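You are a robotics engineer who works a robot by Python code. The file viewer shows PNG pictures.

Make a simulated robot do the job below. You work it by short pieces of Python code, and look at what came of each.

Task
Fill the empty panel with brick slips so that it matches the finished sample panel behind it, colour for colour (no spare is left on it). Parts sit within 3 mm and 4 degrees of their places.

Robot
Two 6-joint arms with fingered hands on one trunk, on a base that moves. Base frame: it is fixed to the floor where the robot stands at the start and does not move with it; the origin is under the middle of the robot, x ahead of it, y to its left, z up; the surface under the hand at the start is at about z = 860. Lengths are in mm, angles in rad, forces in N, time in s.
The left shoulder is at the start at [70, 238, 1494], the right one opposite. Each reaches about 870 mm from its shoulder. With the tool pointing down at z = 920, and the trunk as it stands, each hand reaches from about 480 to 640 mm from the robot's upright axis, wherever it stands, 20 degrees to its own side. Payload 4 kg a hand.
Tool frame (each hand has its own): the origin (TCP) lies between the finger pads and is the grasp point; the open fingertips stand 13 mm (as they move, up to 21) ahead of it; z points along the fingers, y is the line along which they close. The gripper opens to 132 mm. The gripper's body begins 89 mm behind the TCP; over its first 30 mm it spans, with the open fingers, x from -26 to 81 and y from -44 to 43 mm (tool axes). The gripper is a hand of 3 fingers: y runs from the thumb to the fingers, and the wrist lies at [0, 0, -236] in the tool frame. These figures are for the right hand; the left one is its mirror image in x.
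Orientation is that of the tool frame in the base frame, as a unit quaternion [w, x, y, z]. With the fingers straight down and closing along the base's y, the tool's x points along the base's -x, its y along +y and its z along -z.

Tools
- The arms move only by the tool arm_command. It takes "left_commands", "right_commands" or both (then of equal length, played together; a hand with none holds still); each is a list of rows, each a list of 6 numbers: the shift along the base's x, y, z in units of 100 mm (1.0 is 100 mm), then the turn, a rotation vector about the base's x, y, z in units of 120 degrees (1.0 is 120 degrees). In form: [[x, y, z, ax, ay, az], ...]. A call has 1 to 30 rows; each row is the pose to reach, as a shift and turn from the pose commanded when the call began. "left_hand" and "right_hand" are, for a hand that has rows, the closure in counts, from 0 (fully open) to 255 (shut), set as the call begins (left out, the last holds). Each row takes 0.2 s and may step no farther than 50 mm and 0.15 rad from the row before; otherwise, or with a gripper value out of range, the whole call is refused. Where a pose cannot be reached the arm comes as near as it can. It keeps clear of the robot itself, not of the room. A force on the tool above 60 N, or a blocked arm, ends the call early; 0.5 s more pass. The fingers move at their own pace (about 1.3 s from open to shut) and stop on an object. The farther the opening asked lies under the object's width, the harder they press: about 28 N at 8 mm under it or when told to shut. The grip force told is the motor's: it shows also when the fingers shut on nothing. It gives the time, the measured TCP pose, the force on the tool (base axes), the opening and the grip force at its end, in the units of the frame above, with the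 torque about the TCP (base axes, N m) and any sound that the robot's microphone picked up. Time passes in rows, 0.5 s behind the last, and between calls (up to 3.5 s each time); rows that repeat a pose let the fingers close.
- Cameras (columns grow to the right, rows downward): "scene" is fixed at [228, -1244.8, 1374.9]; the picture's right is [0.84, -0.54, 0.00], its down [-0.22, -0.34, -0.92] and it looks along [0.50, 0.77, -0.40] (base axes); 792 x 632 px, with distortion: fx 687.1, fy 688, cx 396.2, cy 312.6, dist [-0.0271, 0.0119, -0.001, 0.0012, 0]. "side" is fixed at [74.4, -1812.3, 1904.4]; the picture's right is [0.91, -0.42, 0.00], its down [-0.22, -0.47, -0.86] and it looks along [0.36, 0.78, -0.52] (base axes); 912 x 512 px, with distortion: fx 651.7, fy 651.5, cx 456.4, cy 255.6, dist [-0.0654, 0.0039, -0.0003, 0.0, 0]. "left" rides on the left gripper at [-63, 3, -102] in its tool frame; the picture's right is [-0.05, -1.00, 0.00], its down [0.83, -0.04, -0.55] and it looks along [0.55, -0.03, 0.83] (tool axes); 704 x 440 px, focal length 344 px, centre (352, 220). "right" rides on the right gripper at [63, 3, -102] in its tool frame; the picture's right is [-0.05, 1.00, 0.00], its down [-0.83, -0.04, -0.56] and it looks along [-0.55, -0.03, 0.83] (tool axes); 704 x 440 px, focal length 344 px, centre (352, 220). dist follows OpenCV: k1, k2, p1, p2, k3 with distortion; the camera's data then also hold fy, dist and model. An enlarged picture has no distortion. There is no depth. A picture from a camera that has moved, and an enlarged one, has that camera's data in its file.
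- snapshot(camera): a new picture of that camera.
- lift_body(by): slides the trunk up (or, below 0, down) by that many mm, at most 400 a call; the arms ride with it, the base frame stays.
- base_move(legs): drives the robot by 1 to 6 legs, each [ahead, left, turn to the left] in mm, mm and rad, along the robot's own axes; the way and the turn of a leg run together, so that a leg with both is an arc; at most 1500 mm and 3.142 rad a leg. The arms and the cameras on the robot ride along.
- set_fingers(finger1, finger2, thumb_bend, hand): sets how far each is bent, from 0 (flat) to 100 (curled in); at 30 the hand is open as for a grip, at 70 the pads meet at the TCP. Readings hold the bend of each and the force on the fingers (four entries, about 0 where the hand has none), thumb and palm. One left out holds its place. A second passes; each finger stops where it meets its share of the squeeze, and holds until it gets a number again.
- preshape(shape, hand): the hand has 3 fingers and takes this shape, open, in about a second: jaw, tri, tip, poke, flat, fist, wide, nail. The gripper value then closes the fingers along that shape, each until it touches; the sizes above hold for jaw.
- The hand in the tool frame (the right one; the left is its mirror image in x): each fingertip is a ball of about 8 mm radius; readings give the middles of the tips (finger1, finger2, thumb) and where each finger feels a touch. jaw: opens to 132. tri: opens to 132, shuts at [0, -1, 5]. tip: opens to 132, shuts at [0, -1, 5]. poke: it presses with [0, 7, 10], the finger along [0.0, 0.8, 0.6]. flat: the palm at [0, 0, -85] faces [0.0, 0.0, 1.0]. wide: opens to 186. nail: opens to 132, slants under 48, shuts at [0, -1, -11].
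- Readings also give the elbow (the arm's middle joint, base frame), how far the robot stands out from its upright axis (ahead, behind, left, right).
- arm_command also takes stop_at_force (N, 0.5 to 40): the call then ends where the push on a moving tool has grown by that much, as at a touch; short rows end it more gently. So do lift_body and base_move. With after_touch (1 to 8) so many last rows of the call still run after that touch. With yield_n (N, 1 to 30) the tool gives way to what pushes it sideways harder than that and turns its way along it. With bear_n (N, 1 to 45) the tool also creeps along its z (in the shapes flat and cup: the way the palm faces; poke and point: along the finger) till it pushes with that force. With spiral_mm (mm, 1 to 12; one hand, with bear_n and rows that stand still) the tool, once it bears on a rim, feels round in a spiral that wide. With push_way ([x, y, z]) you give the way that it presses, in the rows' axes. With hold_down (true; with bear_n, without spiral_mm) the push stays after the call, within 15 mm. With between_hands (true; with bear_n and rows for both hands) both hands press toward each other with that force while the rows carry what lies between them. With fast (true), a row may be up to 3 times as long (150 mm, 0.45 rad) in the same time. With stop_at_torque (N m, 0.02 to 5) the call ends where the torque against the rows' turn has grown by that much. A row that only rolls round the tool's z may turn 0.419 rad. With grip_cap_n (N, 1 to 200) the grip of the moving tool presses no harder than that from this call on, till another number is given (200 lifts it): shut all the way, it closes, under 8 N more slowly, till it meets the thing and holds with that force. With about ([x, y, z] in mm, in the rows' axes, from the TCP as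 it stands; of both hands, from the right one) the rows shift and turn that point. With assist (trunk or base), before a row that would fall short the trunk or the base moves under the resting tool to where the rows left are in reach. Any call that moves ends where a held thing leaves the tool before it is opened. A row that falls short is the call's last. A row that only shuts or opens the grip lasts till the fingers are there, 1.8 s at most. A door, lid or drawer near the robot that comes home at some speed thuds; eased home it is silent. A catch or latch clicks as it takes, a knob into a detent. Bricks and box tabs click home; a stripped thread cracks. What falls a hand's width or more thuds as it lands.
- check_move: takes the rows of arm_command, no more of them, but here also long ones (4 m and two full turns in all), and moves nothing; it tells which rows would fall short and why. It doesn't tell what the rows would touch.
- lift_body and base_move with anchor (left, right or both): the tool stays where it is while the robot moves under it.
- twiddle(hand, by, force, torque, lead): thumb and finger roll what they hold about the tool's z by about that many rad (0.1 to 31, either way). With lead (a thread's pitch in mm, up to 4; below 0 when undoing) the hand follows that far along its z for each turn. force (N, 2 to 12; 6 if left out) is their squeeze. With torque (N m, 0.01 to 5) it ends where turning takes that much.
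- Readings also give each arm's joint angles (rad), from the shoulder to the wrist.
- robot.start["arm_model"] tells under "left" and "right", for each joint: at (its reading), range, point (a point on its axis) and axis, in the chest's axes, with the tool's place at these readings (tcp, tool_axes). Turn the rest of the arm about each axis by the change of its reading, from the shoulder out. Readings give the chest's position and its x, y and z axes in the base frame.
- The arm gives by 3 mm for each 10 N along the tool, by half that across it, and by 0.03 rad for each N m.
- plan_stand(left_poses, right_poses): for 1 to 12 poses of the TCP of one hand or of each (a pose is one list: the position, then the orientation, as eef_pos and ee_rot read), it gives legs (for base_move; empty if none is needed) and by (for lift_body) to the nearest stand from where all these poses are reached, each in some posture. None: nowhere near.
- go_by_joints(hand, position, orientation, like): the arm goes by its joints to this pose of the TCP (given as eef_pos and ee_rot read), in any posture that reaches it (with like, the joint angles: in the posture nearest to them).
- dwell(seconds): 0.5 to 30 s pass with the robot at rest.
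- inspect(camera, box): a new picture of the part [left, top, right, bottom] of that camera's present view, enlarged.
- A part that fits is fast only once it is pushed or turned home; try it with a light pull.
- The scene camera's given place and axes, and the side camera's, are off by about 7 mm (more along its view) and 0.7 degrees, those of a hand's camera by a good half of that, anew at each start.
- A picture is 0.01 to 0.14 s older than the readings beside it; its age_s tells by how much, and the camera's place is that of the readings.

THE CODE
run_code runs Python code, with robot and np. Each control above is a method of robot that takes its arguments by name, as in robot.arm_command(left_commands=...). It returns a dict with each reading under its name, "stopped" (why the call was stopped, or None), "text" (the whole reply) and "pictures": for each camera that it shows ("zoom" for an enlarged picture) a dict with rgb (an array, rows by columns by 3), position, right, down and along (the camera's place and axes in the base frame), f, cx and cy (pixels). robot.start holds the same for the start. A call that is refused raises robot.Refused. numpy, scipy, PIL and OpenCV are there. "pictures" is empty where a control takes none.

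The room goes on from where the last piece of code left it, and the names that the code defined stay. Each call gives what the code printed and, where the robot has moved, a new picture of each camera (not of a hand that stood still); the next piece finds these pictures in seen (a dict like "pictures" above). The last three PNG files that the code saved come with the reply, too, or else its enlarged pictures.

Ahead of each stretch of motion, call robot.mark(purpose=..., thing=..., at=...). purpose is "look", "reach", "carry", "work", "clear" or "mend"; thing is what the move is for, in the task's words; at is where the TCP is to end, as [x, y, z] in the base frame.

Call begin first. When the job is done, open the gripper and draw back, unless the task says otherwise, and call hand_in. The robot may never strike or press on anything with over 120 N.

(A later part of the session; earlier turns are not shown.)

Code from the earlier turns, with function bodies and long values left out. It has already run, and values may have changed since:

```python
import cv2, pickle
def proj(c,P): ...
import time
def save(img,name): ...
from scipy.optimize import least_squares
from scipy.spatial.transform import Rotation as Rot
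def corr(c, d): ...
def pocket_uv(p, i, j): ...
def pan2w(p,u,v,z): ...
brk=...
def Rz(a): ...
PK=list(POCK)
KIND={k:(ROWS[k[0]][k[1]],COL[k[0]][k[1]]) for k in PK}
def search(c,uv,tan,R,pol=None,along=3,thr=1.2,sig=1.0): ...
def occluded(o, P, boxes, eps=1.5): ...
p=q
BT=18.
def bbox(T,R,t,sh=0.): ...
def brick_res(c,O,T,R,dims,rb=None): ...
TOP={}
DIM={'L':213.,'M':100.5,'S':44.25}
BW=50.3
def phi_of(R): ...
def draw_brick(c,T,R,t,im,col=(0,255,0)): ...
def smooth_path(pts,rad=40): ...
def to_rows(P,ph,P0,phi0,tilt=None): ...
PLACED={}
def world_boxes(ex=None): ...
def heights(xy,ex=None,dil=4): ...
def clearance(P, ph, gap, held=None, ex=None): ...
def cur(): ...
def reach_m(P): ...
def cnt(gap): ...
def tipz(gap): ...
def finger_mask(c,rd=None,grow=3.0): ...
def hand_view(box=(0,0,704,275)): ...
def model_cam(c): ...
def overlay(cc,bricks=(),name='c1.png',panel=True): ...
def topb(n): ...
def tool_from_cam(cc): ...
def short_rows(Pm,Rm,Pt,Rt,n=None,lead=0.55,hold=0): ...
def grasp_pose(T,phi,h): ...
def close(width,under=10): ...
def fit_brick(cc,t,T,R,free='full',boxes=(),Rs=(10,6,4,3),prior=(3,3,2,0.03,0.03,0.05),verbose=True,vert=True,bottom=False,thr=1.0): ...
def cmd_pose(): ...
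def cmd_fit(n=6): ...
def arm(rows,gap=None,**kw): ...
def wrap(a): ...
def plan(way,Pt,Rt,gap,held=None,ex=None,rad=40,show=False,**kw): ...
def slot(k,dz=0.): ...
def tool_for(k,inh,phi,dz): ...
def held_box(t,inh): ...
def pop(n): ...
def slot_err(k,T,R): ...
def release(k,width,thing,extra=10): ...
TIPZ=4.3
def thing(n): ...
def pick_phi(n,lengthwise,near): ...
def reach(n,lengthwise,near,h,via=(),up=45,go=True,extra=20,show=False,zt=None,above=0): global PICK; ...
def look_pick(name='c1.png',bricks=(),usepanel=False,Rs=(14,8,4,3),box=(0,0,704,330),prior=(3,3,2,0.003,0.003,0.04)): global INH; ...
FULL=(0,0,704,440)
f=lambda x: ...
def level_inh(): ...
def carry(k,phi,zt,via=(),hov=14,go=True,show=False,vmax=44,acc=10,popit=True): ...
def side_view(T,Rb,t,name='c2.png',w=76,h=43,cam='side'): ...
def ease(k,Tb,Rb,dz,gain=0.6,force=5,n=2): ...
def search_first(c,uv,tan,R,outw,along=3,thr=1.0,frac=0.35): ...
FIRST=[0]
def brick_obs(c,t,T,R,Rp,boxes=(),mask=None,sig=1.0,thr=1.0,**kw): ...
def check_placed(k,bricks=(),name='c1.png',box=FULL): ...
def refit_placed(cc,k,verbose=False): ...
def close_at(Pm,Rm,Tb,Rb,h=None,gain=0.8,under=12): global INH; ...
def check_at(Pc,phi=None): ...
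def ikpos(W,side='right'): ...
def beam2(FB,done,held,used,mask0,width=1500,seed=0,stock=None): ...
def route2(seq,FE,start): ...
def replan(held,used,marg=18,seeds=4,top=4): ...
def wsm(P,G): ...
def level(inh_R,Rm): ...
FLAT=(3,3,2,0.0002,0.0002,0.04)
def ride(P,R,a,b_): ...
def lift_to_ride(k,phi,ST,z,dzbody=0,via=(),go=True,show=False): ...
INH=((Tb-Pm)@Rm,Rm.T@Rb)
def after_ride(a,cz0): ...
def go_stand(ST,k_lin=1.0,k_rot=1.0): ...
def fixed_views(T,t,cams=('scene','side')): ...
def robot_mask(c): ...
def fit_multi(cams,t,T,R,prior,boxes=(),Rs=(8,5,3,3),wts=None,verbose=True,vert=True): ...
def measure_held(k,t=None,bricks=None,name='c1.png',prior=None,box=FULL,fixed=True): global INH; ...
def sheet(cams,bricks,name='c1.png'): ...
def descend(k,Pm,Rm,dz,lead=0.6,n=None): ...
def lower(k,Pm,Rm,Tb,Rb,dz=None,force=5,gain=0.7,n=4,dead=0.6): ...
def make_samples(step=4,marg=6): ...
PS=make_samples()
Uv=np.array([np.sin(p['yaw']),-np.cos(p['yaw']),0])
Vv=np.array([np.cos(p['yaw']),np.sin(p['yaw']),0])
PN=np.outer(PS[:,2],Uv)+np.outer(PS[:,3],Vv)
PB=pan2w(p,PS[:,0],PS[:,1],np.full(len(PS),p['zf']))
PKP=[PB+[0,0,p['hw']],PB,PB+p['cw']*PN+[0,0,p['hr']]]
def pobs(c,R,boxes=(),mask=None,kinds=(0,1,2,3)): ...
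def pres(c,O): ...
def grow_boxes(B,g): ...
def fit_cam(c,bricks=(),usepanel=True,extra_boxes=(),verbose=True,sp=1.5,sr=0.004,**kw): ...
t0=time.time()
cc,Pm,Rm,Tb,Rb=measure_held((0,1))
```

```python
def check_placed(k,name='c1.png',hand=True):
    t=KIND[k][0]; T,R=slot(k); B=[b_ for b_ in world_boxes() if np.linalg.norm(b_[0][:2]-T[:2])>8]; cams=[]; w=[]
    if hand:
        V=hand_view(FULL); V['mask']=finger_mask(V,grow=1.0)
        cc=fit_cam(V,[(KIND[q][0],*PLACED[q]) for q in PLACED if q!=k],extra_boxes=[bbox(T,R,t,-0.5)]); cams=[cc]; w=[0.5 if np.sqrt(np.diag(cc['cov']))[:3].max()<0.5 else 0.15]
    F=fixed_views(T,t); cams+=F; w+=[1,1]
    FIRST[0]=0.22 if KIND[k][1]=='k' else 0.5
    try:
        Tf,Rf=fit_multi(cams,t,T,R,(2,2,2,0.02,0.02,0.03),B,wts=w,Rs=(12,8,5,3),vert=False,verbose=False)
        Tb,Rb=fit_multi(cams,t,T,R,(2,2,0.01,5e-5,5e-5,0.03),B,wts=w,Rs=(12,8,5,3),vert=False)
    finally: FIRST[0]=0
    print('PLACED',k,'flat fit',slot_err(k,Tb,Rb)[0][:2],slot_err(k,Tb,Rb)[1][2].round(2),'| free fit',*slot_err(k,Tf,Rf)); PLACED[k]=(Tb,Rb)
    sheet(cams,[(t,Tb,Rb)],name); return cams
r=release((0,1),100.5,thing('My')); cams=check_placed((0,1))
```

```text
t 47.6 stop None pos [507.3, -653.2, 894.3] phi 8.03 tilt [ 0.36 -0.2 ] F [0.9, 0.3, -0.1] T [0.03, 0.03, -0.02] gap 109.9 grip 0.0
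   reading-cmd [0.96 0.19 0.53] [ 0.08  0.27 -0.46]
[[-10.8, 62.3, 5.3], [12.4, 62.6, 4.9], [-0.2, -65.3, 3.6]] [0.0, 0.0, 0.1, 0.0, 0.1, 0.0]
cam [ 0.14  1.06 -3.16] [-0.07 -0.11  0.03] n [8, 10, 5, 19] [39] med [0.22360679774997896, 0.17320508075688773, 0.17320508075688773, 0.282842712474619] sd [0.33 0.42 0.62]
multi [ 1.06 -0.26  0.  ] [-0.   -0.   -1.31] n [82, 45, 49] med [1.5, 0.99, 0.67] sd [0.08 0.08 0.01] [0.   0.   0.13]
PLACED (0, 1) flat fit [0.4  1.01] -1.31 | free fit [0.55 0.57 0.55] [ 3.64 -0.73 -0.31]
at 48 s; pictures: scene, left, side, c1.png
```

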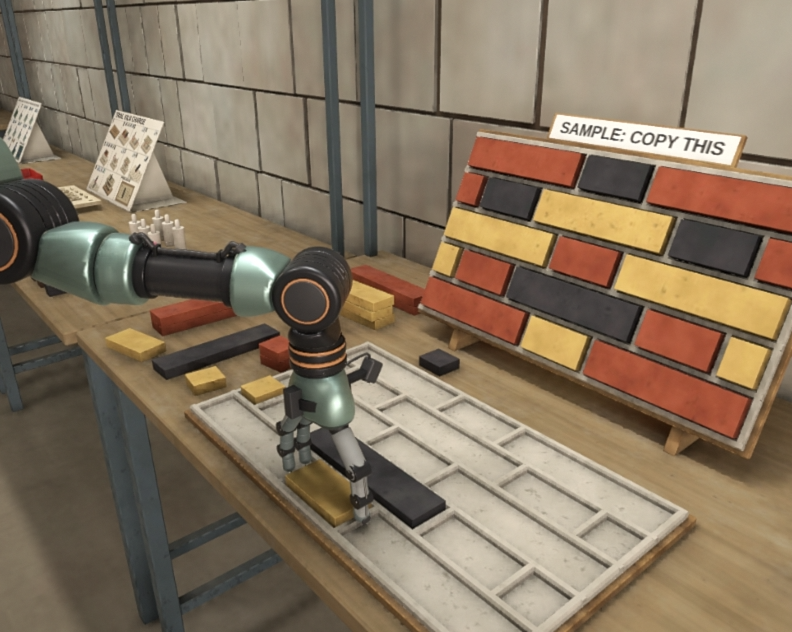

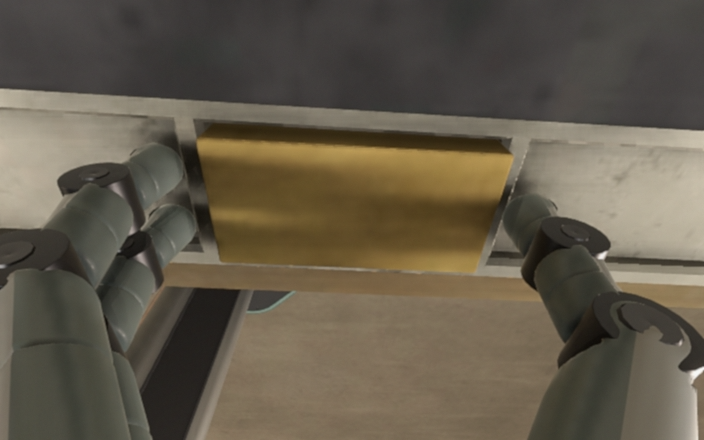

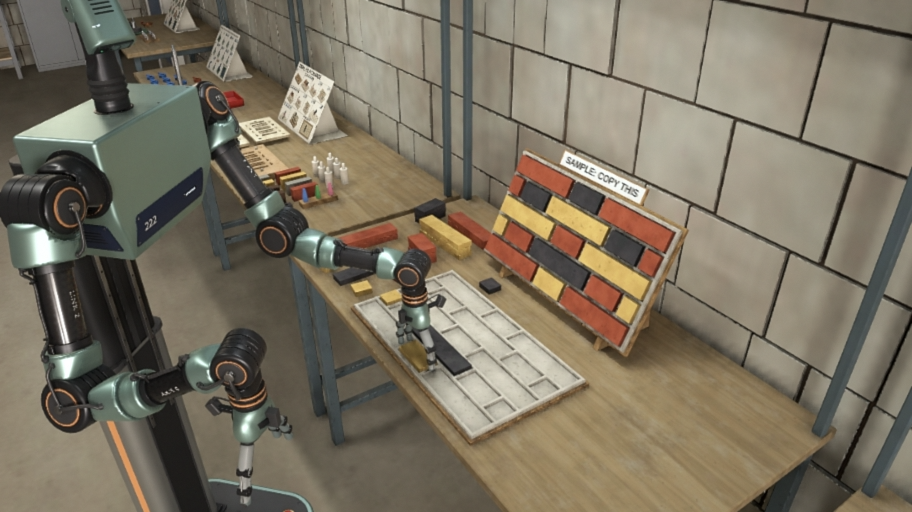

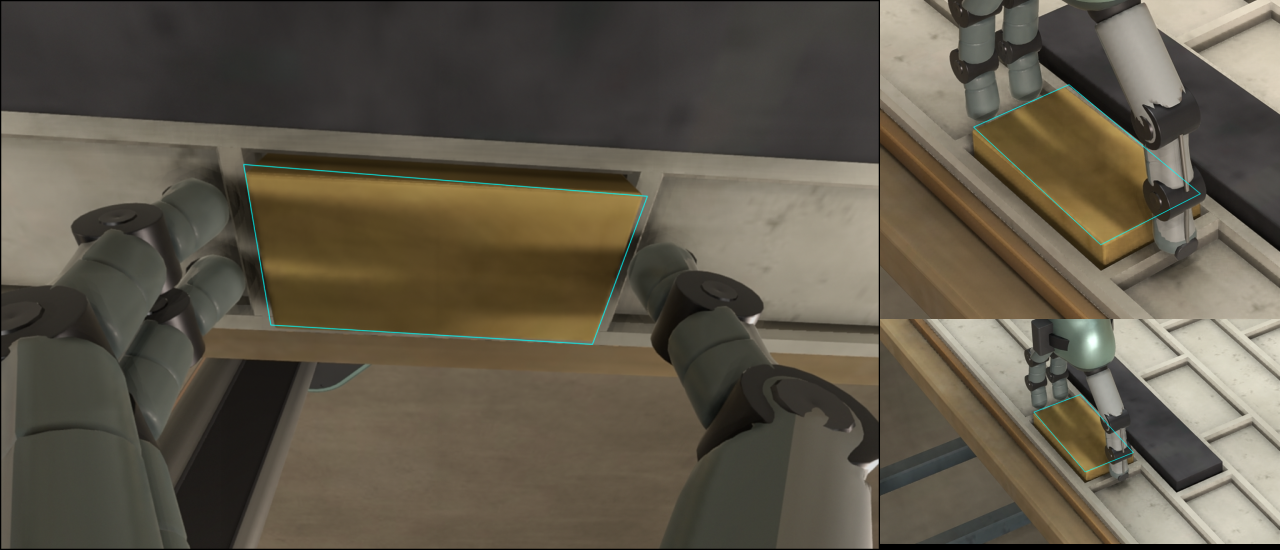

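```python
def draw_box(c,T,R,t,im,col=(0,255,255),zs=(0,)):
    hx,hy=DIM[t]/2,BW/2
    for z in zs:
        Q=np.array([[-hx,-hy,z],[hx,-hy,z],[hx,hy,z],[-hx,hy,z]])@R.T+T; cv2.polylines(im,[np.round(proj(c,Q)*16).astype(np.int32)],True,col,1,cv2.LINE_AA,4)
def closeup(k,cam='scene',name='c1.png',s=1.6,pose=None):
    T,R=pose or slot(k); t=KIND[k][0]; a=fixed_views(T,t,(cam,))[0]
    uv=proj(a,np.array([[x,y,0] for x in(-1,1) for y in (-1,1)])*[DIM[t]/2+15,BW/2+15,0]@R.T+T); x0,y0=np.maximum(uv.min(0)-25,0).astype(int); x1,y1=(uv.max(0)+35).astype(int)
    im=cv2.resize((255*(a['rgb'][y0:y1,x0:x1]/255.)**0.75).astype(np.uint8),None,fx=s,fy=s,interpolation=cv2.INTER_CUBIC)
    c=dict(a,f=a['f']*s,cx=(a['cx']-x0+.5)*s-.5,cy=(a['cy']-y0+.5)*s-.5); draw_box(c,T,R,t,im); save(im,name)
closeup((0,1),'scene','c1.png',2); closeup((0,1),'side','c2.png',3)
```

```text
at 48 s; pictures: c1.png, c2.png
```

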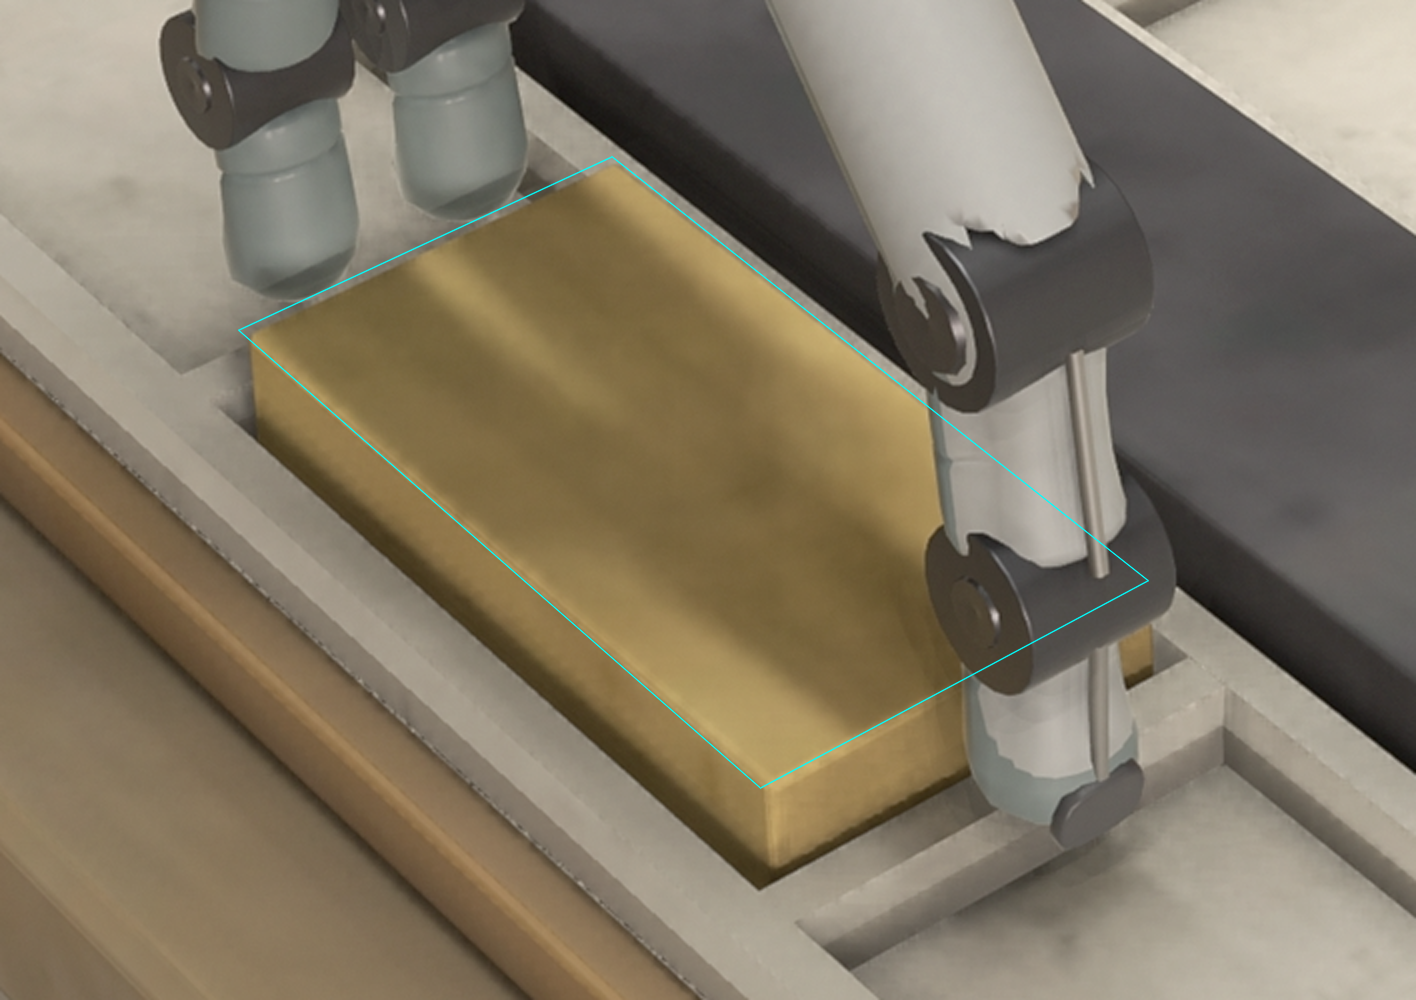

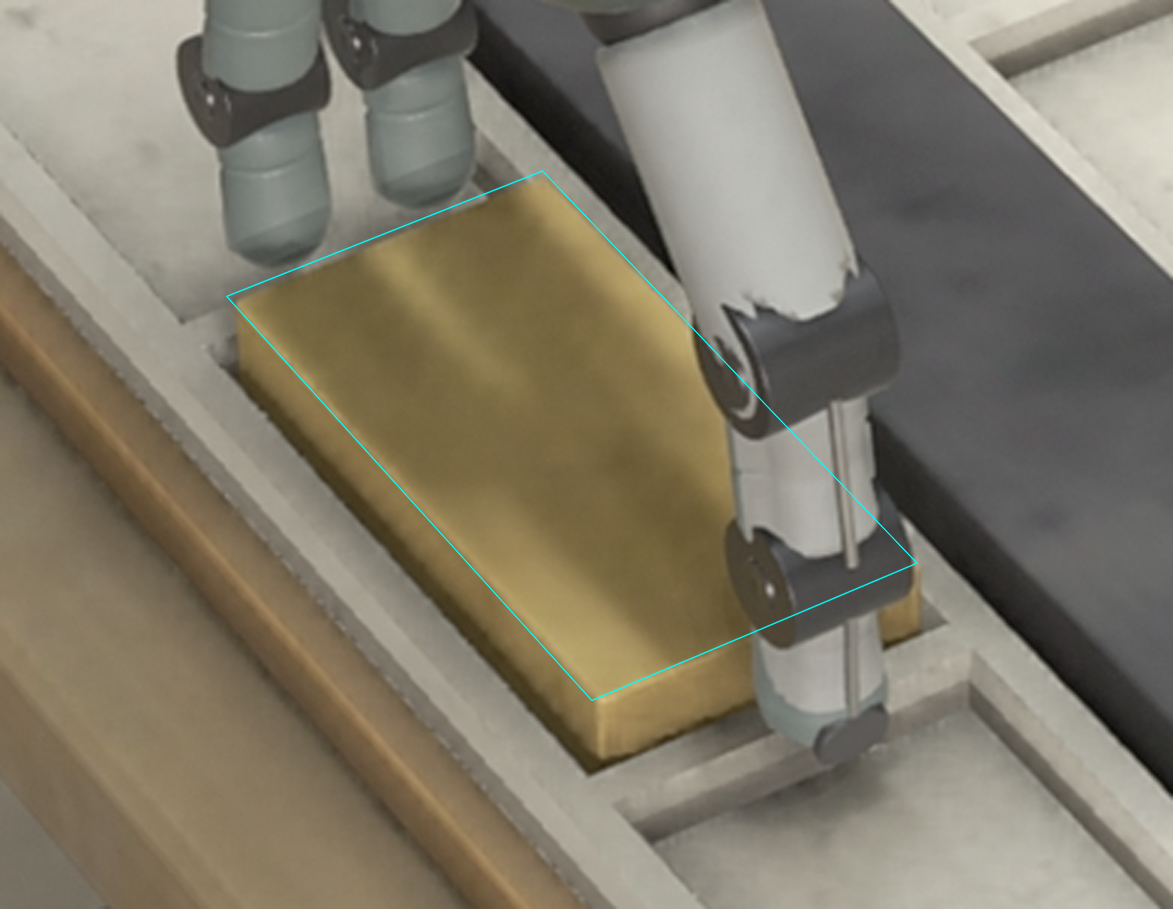

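```python
def fit_placed(cams,k,w,free=False):
    t=KIND[k][0]; T,R=slot(k); B=[b_ for b_ in world_boxes() if np.linalg.norm(b_[0][:2]-T[:2])>8]
    x=np.zeros(6); pr=np.array((1,1,2,0.02,0.02,0.01) if free else (1,1,0.01,5e-5,5e-5,0.01)); pose=lambda x:(T+x[:3],Rot.from_rotvec(x[3:]).as_matrix()@R)
    FIRST[0]=0.25 if KIND[k][1]=='k' else 0.6
    try:
        for mm in (1.8,1.2,0.8,0.6):
            Os=[brick_obs(c,t,*pose(x),max(2.5,mm*c['f']/np.linalg.norm(T-c['position'])),B,c.get('mask'),step=3,vert=False) for c in cams]
            f=lambda x: np.concatenate([brick_res(c,O,*pose(x),(DIM[t],BW,BT))*np.where(O[:,13]>0,1,0.3)*ww for c,O,ww in zip(cams,Os,w)]+[x/pr])
            s=least_squares(f,x,loss='cauchy',x_scale='jac'); x=s.x
    finally: FIRST[0]=0
    return pose(x),[(len(O),np.median(np.abs(brick_res(c,O,*pose(x),(DIM[t],BW,BT)))).round(2) if len(O) else None) for c,O in zip(cams,Os)]
def check_placed(k,name='c1.png',hand=True):
    t=KIND[k][0]; T,R=slot(k); cams=[]; w=[]
    if hand:
        V=hand_view(FULL); V['mask']=finger_mask(V,grow=1.0)
        cc=fit_cam(V,[(KIND[q][0],*PLACED[q]) for q in PLACED if q!=k],extra_boxes=[bbox(T,R,t,-0.5)]); cams=[cc]; w=[0.5 if np.sqrt(np.diag(cc['cov']))[:3].max()<0.35 else 0.1]
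    cams+=fixed_views(T,t); w+=[1,1]
    (Tb,Rb),info=fit_placed(cams,k,w); (Tf,Rf),_=fit_placed(cams,k,w,True)
    print('PLACED',k,'flat fit',slot_err(k,Tb,Rb)[0][:2],slot_err(k,Tb,Rb)[1][2].round(2),info,'| free fit',*slot_err(k,Tf,Rf)); PLACED[k]=(Tb,Rb)
    sheet(cams,[(t,T,R)],name); return cams
for k in list(PLACED): check_placed(k,hand=False,name='tmp.jpg')
def look_pick(name='c1.png',Rs=(14,8,4,3),box=FULL,prior=FLAT):
    global INH
    n,t=PICK['n'],PICK['t']; V=hand_view(box); V['mask']=finger_mask(V,grow=1.0); cc=model_cam(V); T0=TOP[n][:3]+[0,0,18*bool(PICK.get('popped'))]
    Pm,Rm=tool_from_cam(cc); Tb,Rb=T0,Rz(TOP[n][3]); best=None
    for sh in ((0,0),(0,-2.5),(0,2.5),(2.5,0),(-2.5,0)):
        Tq,Rq=fit_brick(cc,t,T0+[*sh,0.8],Rz(TOP[n][3]),boxes=world_boxes(n),Rs=Rs,prior=(3,3,2,0.002,0.002,0.04),verbose=False); O=cc['Ob']
        sc=(np.minimum(O[:,12],8)*(np.abs(brick_res(cc,O,Tq,Rq,(DIM[t],BW,BT)))<1)).sum()
        if best is None or sc>best[0]: best=(sc,Tq,Rq)
    Tb,Rb=fit_brick(cc,t,best[1],Rz(np.arctan2(best[2][1,0],best[2][0,0])),boxes=world_boxes(n),Rs=(4,3),prior=prior,verbose=False)
    INH=((Tb-Pm)@Rm,Rm.T@Rb); yaw=np.degrees(np.arctan2(INH[1][1,0],INH[1][0,0]))
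    print('slip vs model',Tb-T0,'n',len(cc['Ob']),'| in tool',INH[0],'yaw',round((yaw+45)%90-45,2),'depth of the pinch',round(TIPZ-INH[0][2],1))
    sheet([cc],[(t,Tb,Rb)],name); return cc,Pm,Rm,Tb,Rb
r=reach('Lr1',False,0,4.5,up=45)
if r: cc,Pm,Rm,Tb,Rb=look_pick()
```

```text
PLACED (1, 0) flat fit [1.05 0.72] -0.01 [(39, 0.04), (42, 0.07)] | free fit [ 0.75  1.02 -0.45] [-0.03  0.7   0.07]
PLACED (1, 2) flat fit [ 0.51 -0.99] 0.06 [(96, 0.07), (104, 0.12)] | free fit [ 0.54 -0.91 -0.07] [-0.11 -0.06  0.02]
PLACED (0, 1) flat fit [0.86 0.04] 0.06 [(50, 0.25), (57, 0.43)] | free fit [ 5.03 -2.11  4.4 ] [ 1.65 -1.04 -1.17]
to [572.72 -44.12 896.18] phi 7.0
19 rows; clear [2, 20, 32, 38, 39, 39, 39, 49, 39, 49, 49, 49, 49, 49, 30, 23, 48, 31, 24] reach min 0.1 r max 606.0 | every row is in reach
t 52.6 stop None pos [573.1, -42.5, 896.0] phi 6.54 tilt [-0.12  0.11] F [0.5, -0.8, -0.3] T [0.01, 0.0, 0.03] gap 69.8 grip 0.1
   reading-cmd [ 0.38  1.62 -0.18] [ 0.11  0.12 -0.47]
slip vs model [-2.32 -2.12  0.61] n 123 | in tool [ 4.07 -2.91 -1.23] yaw 0.1 depth of the pinch 5.5
at 53 s; pictures: scene, left, side, c1.png
```

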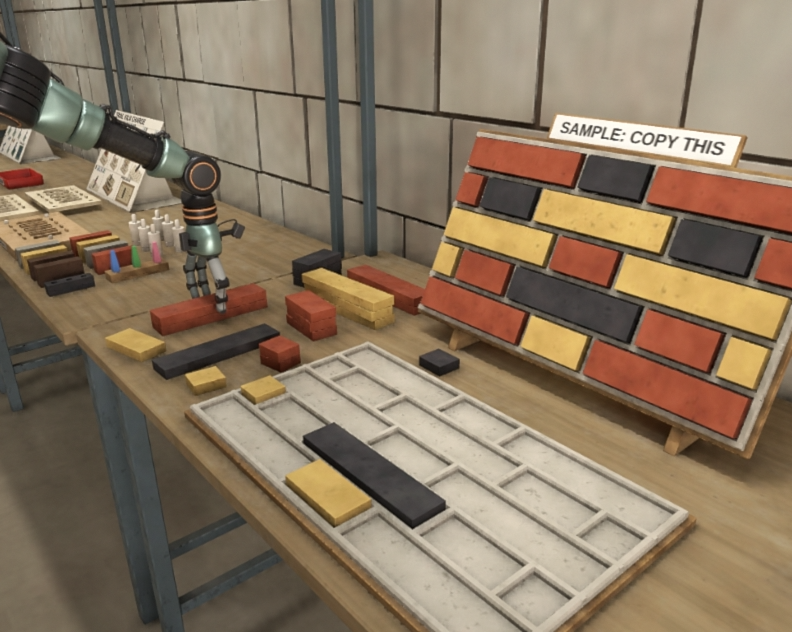

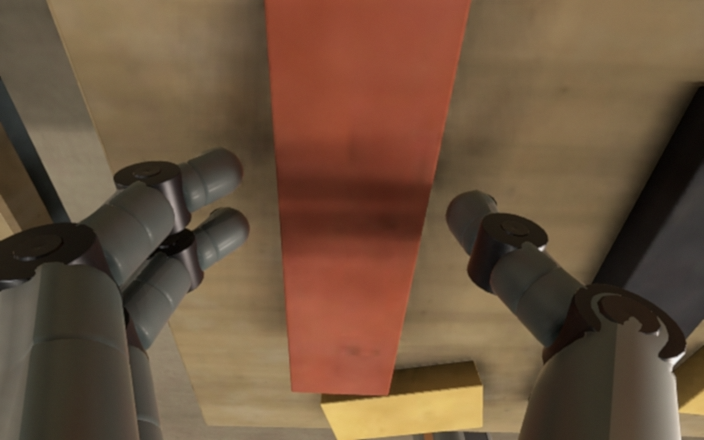

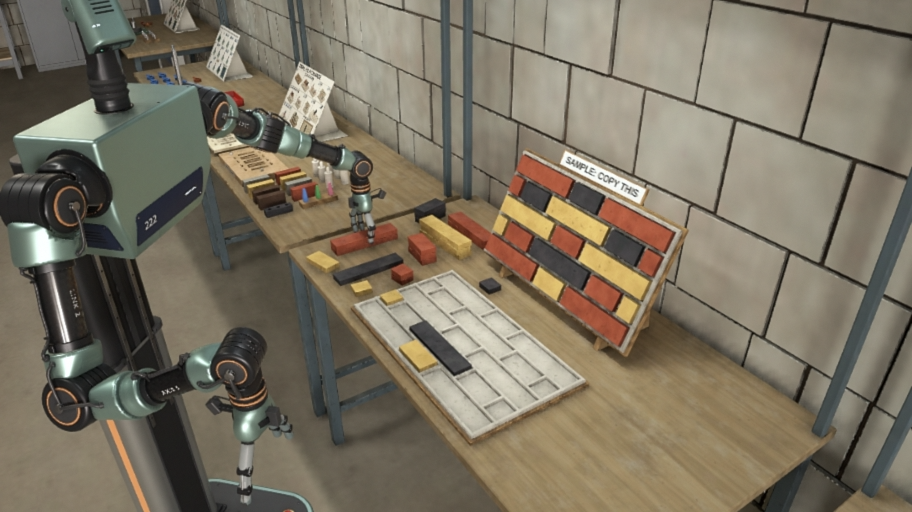

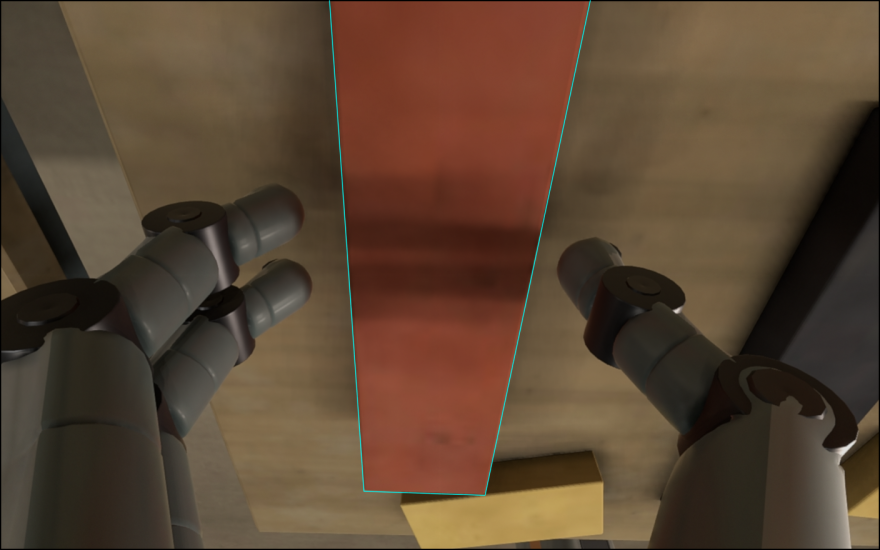

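```python
check_placed((0,1),hand=False,name='tmp.jpg')
r=close_at(Pm,Rm,Tb,Rb,h=5.3,gain=1.0)
cc,Pm,Rm,Tb,Rb=look_pick()
```

```text
PLACED (0, 1) flat fit [0.86 0.09] 0.32 [(96, 0.22), (111, 0.19)] | free fit [ 0.9   0.23 -0.15] [-0.07  0.23  0.49]
close, shift [-3.74 -3.05  0.24] 0.0
t 53.7 stop None pos [569.1, -45.7, 896.0] phi 6.42 tilt [-0.12  0.11] F [-1.2, 0.2, 0.8] T [0.03, 0.0, 0.0] gap 45.5 grip 27.3
   reading-cmd [ 0.12  1.48 -0.42] [ 0.11  0.12 -0.59]
[[-12.0, 31.0, 4.6], [11.5, 29.9, 5.6], [0.1, -30.1, 2.9]] [12.2, 11.7, 0.0, 0.1, 23.8, 0.1]
slip vs model [-2.3  -1.31  1.03] n 102 | in tool [-1.01 -0.3  -0.77] yaw -0.39 depth of the pinch 5.1
at 54 s; pictures: scene, left, side, c1.png
```

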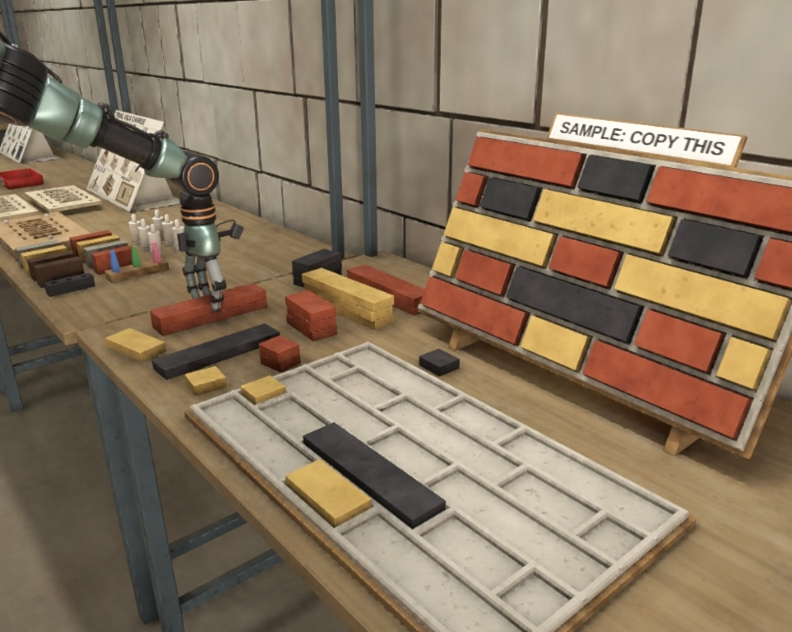

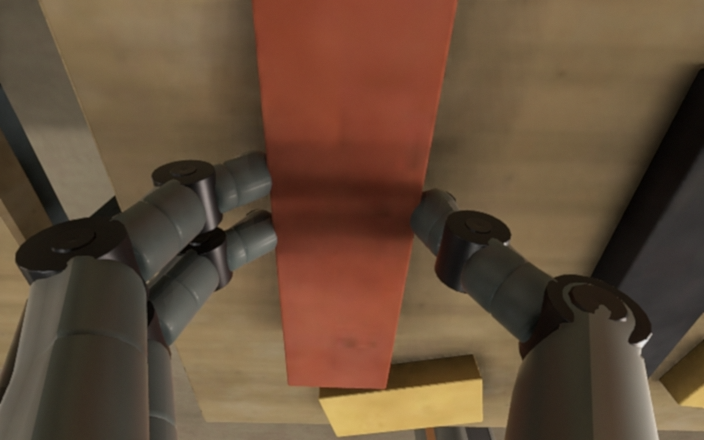

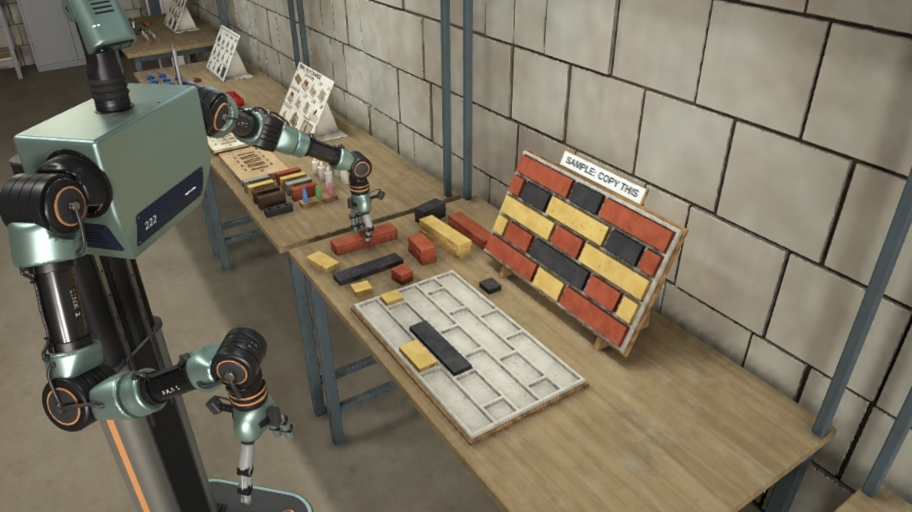

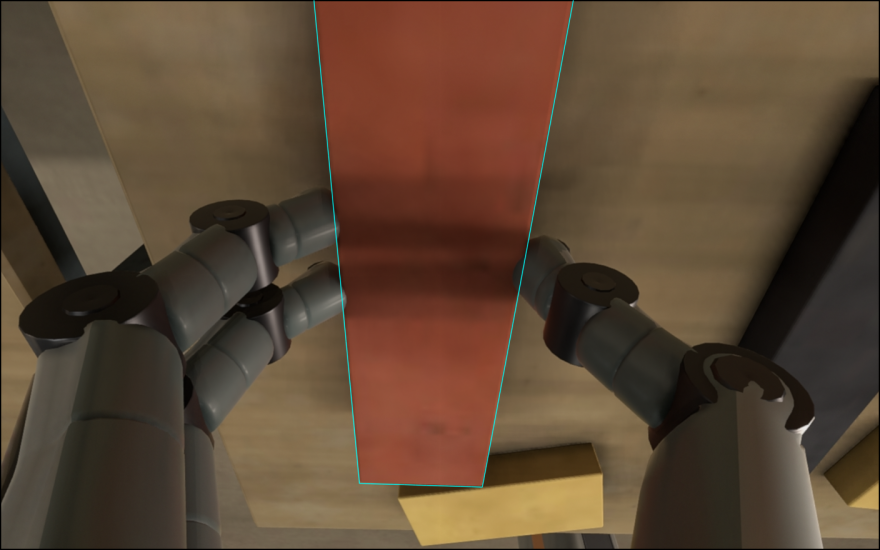

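```python
r=carry((0,0),-82,942,hov=15)
if r: cc,Pm,Rm,Tb,Rb=measure_held((0,0))
```

```text
to [ 482.76 -487.75  904.52] phi -82.7 tilt [0.04 0.13]
19 rows; clear [7, 23, 35, 42, 45, 45, 45, 27, 27, 27, 34, 34, 34, 34, 33, 28, 28, 14, 7] reach min 0.07 r max 598.0 | every row is in reach
t 58.5 stop None pos [483.6, -486.9, 904.1] phi -83.03 tilt [0.14 0.33] F [-0.8, 0.0, -3.4] T [0.01, 0.01, -0.03] gap 45.0 grip 23.9
   reading-cmd [ 0.84  0.85 -0.42] [ 0.2  -0.1  -0.37]
[11.6, 11.3, 0.0, 0.0, 23.0, 0.0]
cam [ 0.5   2.17 -1.11] [-0.26  0.1  -0.05] n [9, 10, 11, 36] [26] med [0.17320508075688773, 0.1, 0.5291502622129182, 0.1] sd [0.6  0.25 0.21]
hand cam only [-2.38  1.85 12.61] [-0.26  0.49 -0.62]
fixed only    [ 0.85  1.33 13.67] [-0.18  0.86 -0.56]
multi [ 0.26 -2.03  0.35] [ 0.43 -0.1   0.04] n [102, 112, 94] med [0.55, 0.26, 0.27] sd [0.04 0.13 0.06] [0.04 0.15 0.03]
in hand [-2.48 -0.23 -0.4 ] | OFF THE POCKET (u,v,z) [-0.33  1.83 12.95] deg [-0.1   0.91 -0.58]
   camera-cmd [ 1.54  2.03 -1.68] [ 0.    0.12 -0.53]
at 59 s; pictures: scene, left, side, c1.png
```

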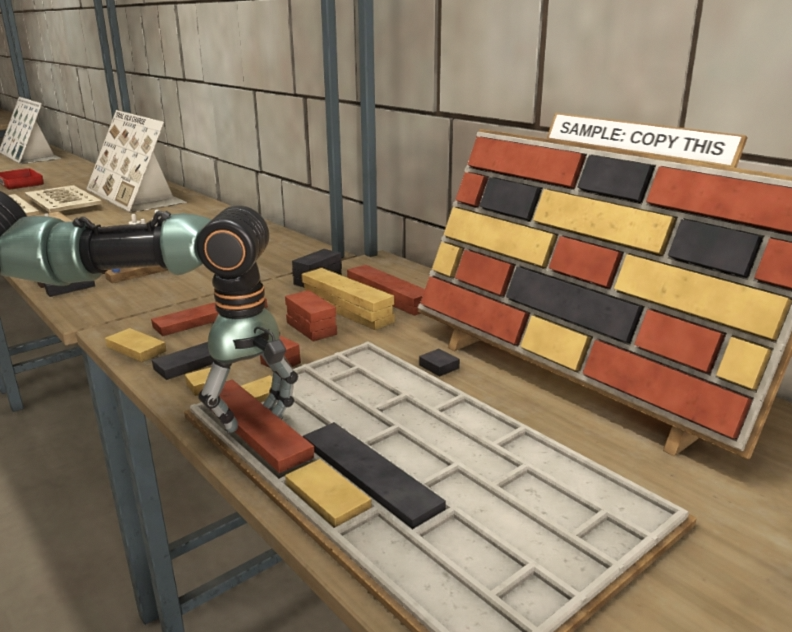

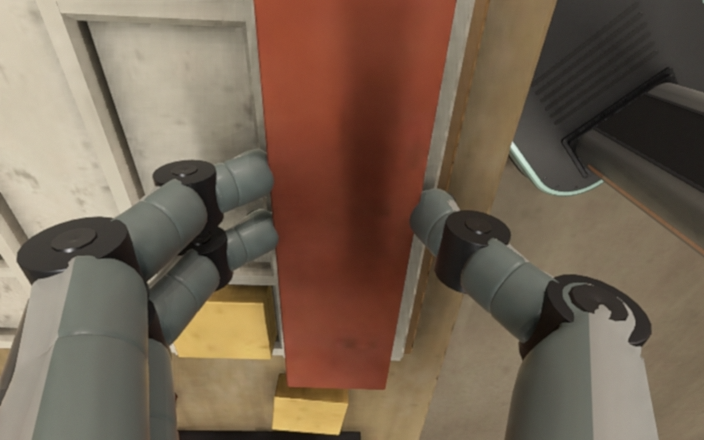

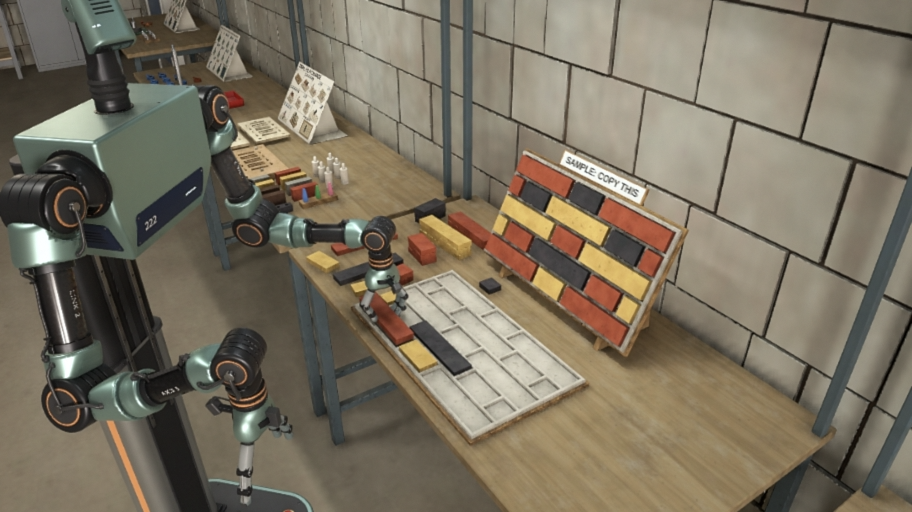

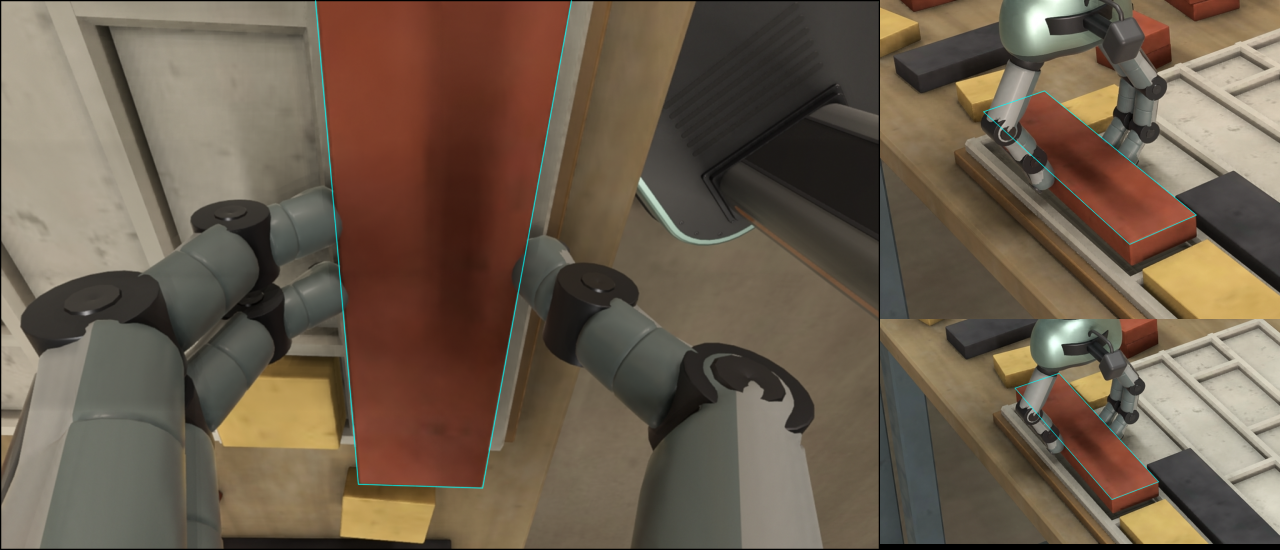

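```python
r=lower((0,0),Pm,Rm,Tb,Rb,n=5)
cc,Pm,Rm,Tb,Rb=measure_held((0,0))
```

```text
lower [ -1.24  -0.4  -10.05] [-0.62 -0.    0.4 ] to dz 2.9
t 59.7 stop None pos [483.6, -487.4, 894.3] phi -82.62 tilt [ 0.02 -0.32] F [-0.2, 0.7, -4.2] T [0.01, 0.0, -0.01] gap 45.0 grip 24.7
   reading-cmd [ 2.08  0.76 -0.17] [ 0.16  0.02 -0.37]
[11.6, 11.4, 0.1, 0.1, 23.0, 0.0]
cam [ 3.6  -1.16 -0.44] [ 0.16  0.85 -0.01] n [10, 12, 9, 40] [22] med [0.1, 0.1414213562373095, 0.458257569495584, 0.22360679774997896] sd [0.33 0.21 0.15]
hand cam only [-0.43  1.06  3.64] [-1.04  0.57 -0.03]
fixed only    [-1.54  1.31  1.67] [-0.01  0.55 -0.09]
multi [-0.29  0.26 -0.74] [ 0.37 -0.59 -0.1 ] n [93, 104, 96] med [0.29, 0.51, 0.33] sd [0.04 0.12 0.07] [0.04 0.17 0.03]
in hand [-0.16 -0.47  0.61] | OFF THE POCKET (u,v,z) [-0.73  0.81  2.9 ] deg [-0.4   0.86 -0.12]
   camera-cmd [ 2.23  0.42 -0.68] [ 0.3   0.86 -0.35]
at 60 s; pictures: scene, left, side, c1.png
```

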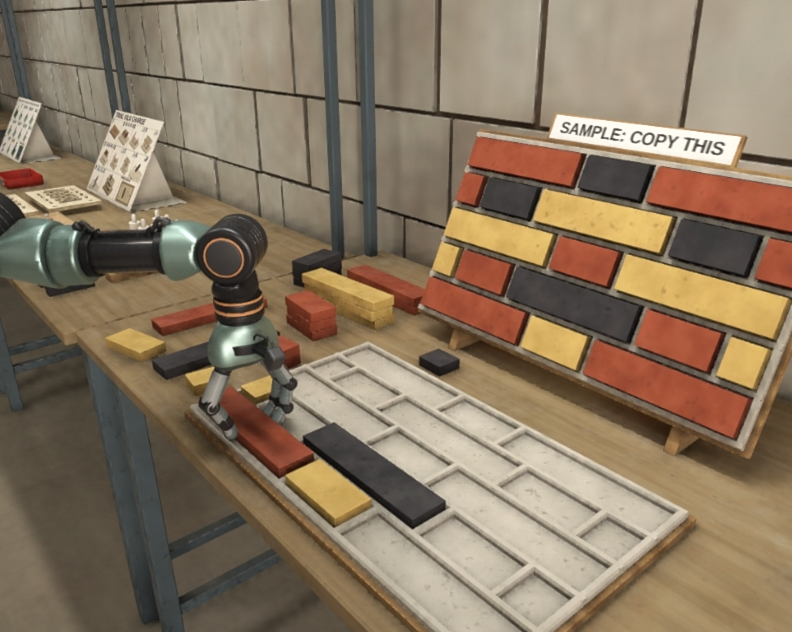

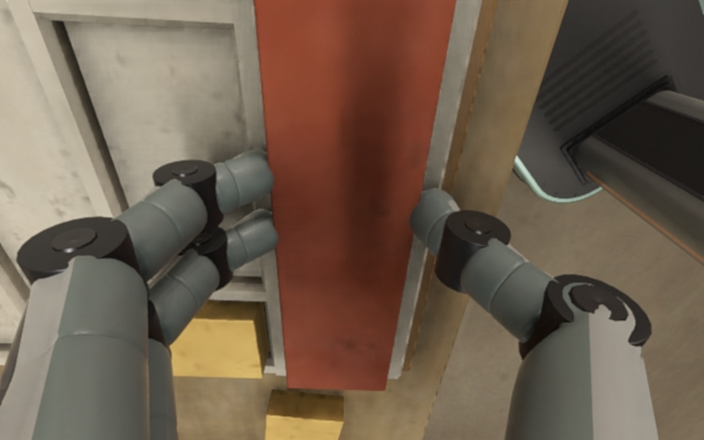

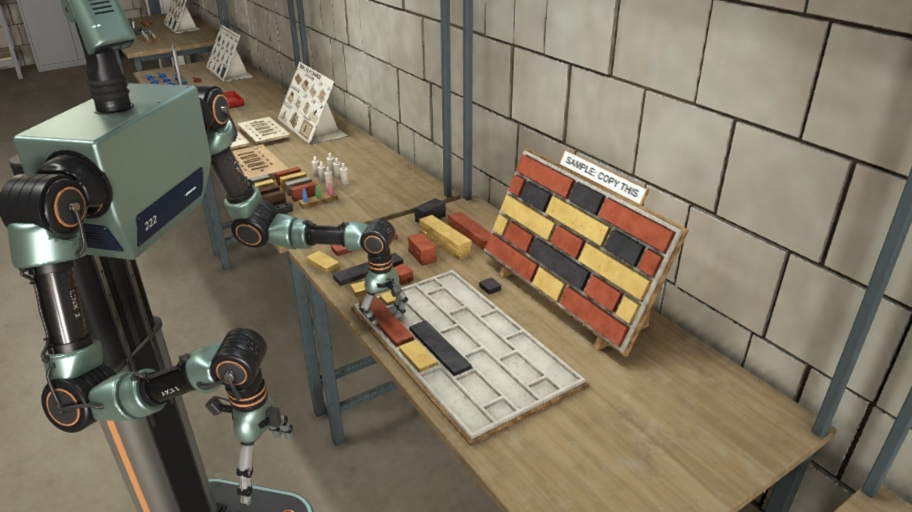

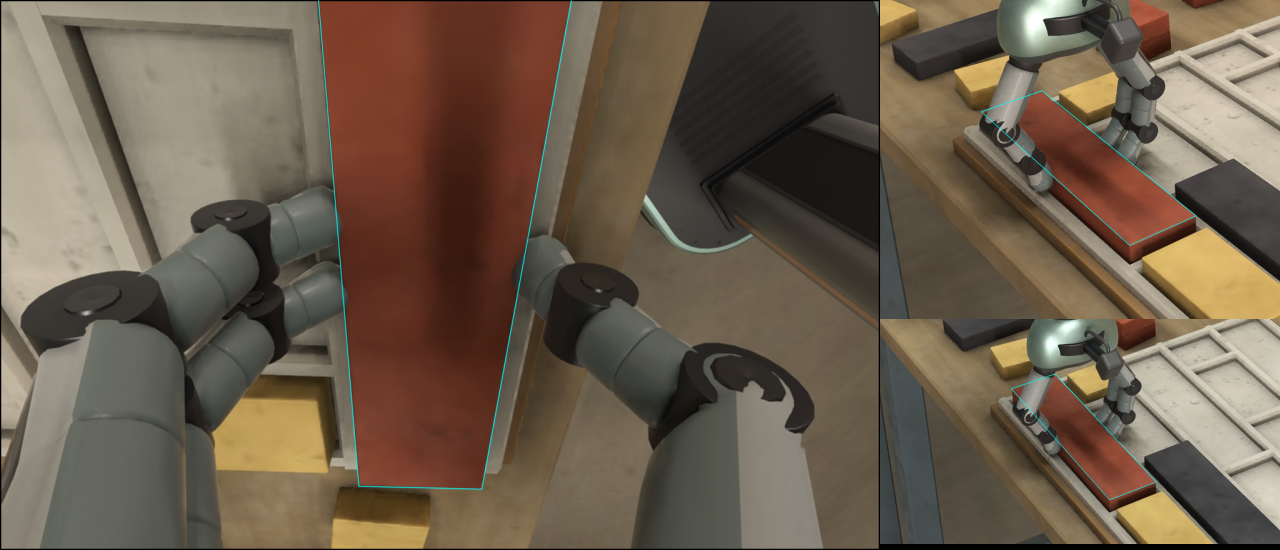

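```python
r=release((0,0),BW,thing('Lr1')); cams=check_placed((0,0))
def measure_top(n,name='c2.png',extra=()):
    """pose of the slip that now lies on top of stack n, from the fixed cameras"""
    t=brk[n]['t']; T0=TOP[n][:3].copy(); a0=TOP[n][3]; F=fixed_views(T0,t)+list(extra); B=world_boxes(n); best=None
    for da in np.radians([-9,-6,-3,0,3,6,9]):
        for sh in ((0,0),(3,0),(-3,0),(0,3),(0,-3)):
            try: T,R=fit_multi(F,t,T0+[*sh,0],Rz(a0+da),(3,3,0.02,1e-4,1e-4,0.05),B,Rs=(8,4),verbose=False)
            except Exception as e: continue
            sc=0
            for c in F:
                O=brick_obs(c,t,T,R,3,B,c['mask'],step=3)
                if len(O): sc+=(np.minimum(O[:,12],6)*(np.abs(brick_res(c,O,T,R,(DIM[t],BW,BT)))<1)).sum()
            if best is None or sc>best[0]: best=(sc,T,R)
    T,R=fit_multi(F,t,best[1],best[2],(3,3,0.02,1e-4,1e-4,0.05),B,Rs=(3,3))
    a=a0+wrap(np.arctan2(R[1,0],R[0,0])-a0); print(n,'moved by',T-T0,np.degrees(a-a0).round(2)); TOP[n]=np.r_[T[:2],T0[2],a]
    ims=[]
    for c in F[:2]:
        im=c['rgb'].copy(); draw_box(c,T,R,t,im); ims.append(cv2.resize(im,(int(im.shape[1]*400/im.shape[0]),400),interpolation=cv2.INTER_AREA))
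    save(np.hstack(ims),name)
measure_top('Lr1','c2.png')
```

```text
t 60.9 stop None pos [483.7, -487.5, 894.4] phi -82.62 tilt [ 0.1  -0.24] F [0.3, -0.3, -0.8] T [0.02, 0.01, -0.04] gap 60.2 grip 0.0
   reading-cmd [ 2.18  0.66 -0.07] [ 0.25 -0.05 -0.37]
[[-12.1, 38.1, 5.1], [12.1, 37.8, 4.8], [-0.2, -38.8, 4.6]] [0.0, 0.0, 0.0, 0.0, 0.0, 0.0]
cam [ 2.17  0.87 -2.72] [ 0.18 -0.08 -0.04] n [14, 14, 13, 36] [25] med [0.1, 0.2449489742783178, 0.7745966692414834, 0.17320508075688773] sd [0.29 0.31 0.37]
PLACED (0, 0) flat fit [ 0.74 -0.75] -0.0 [(54, 0.83), (124, 0.12), (119, 0.12)] | free fit [-1.25  0.21 -1.58] [0.48 0.07 0.05]
multi [ 0.05 -0.12  0.  ] [ 0.  -0.  -0.1] n [80, 0] med [0.37, None] sd [0.16 0.28 0.02] [0.01 0.01 0.23]
Lr1 moved by [ 0.06 -0.38  0.  ] -1.39
at 61 s; pictures: scene, left, side, c1.png, c2.png
```

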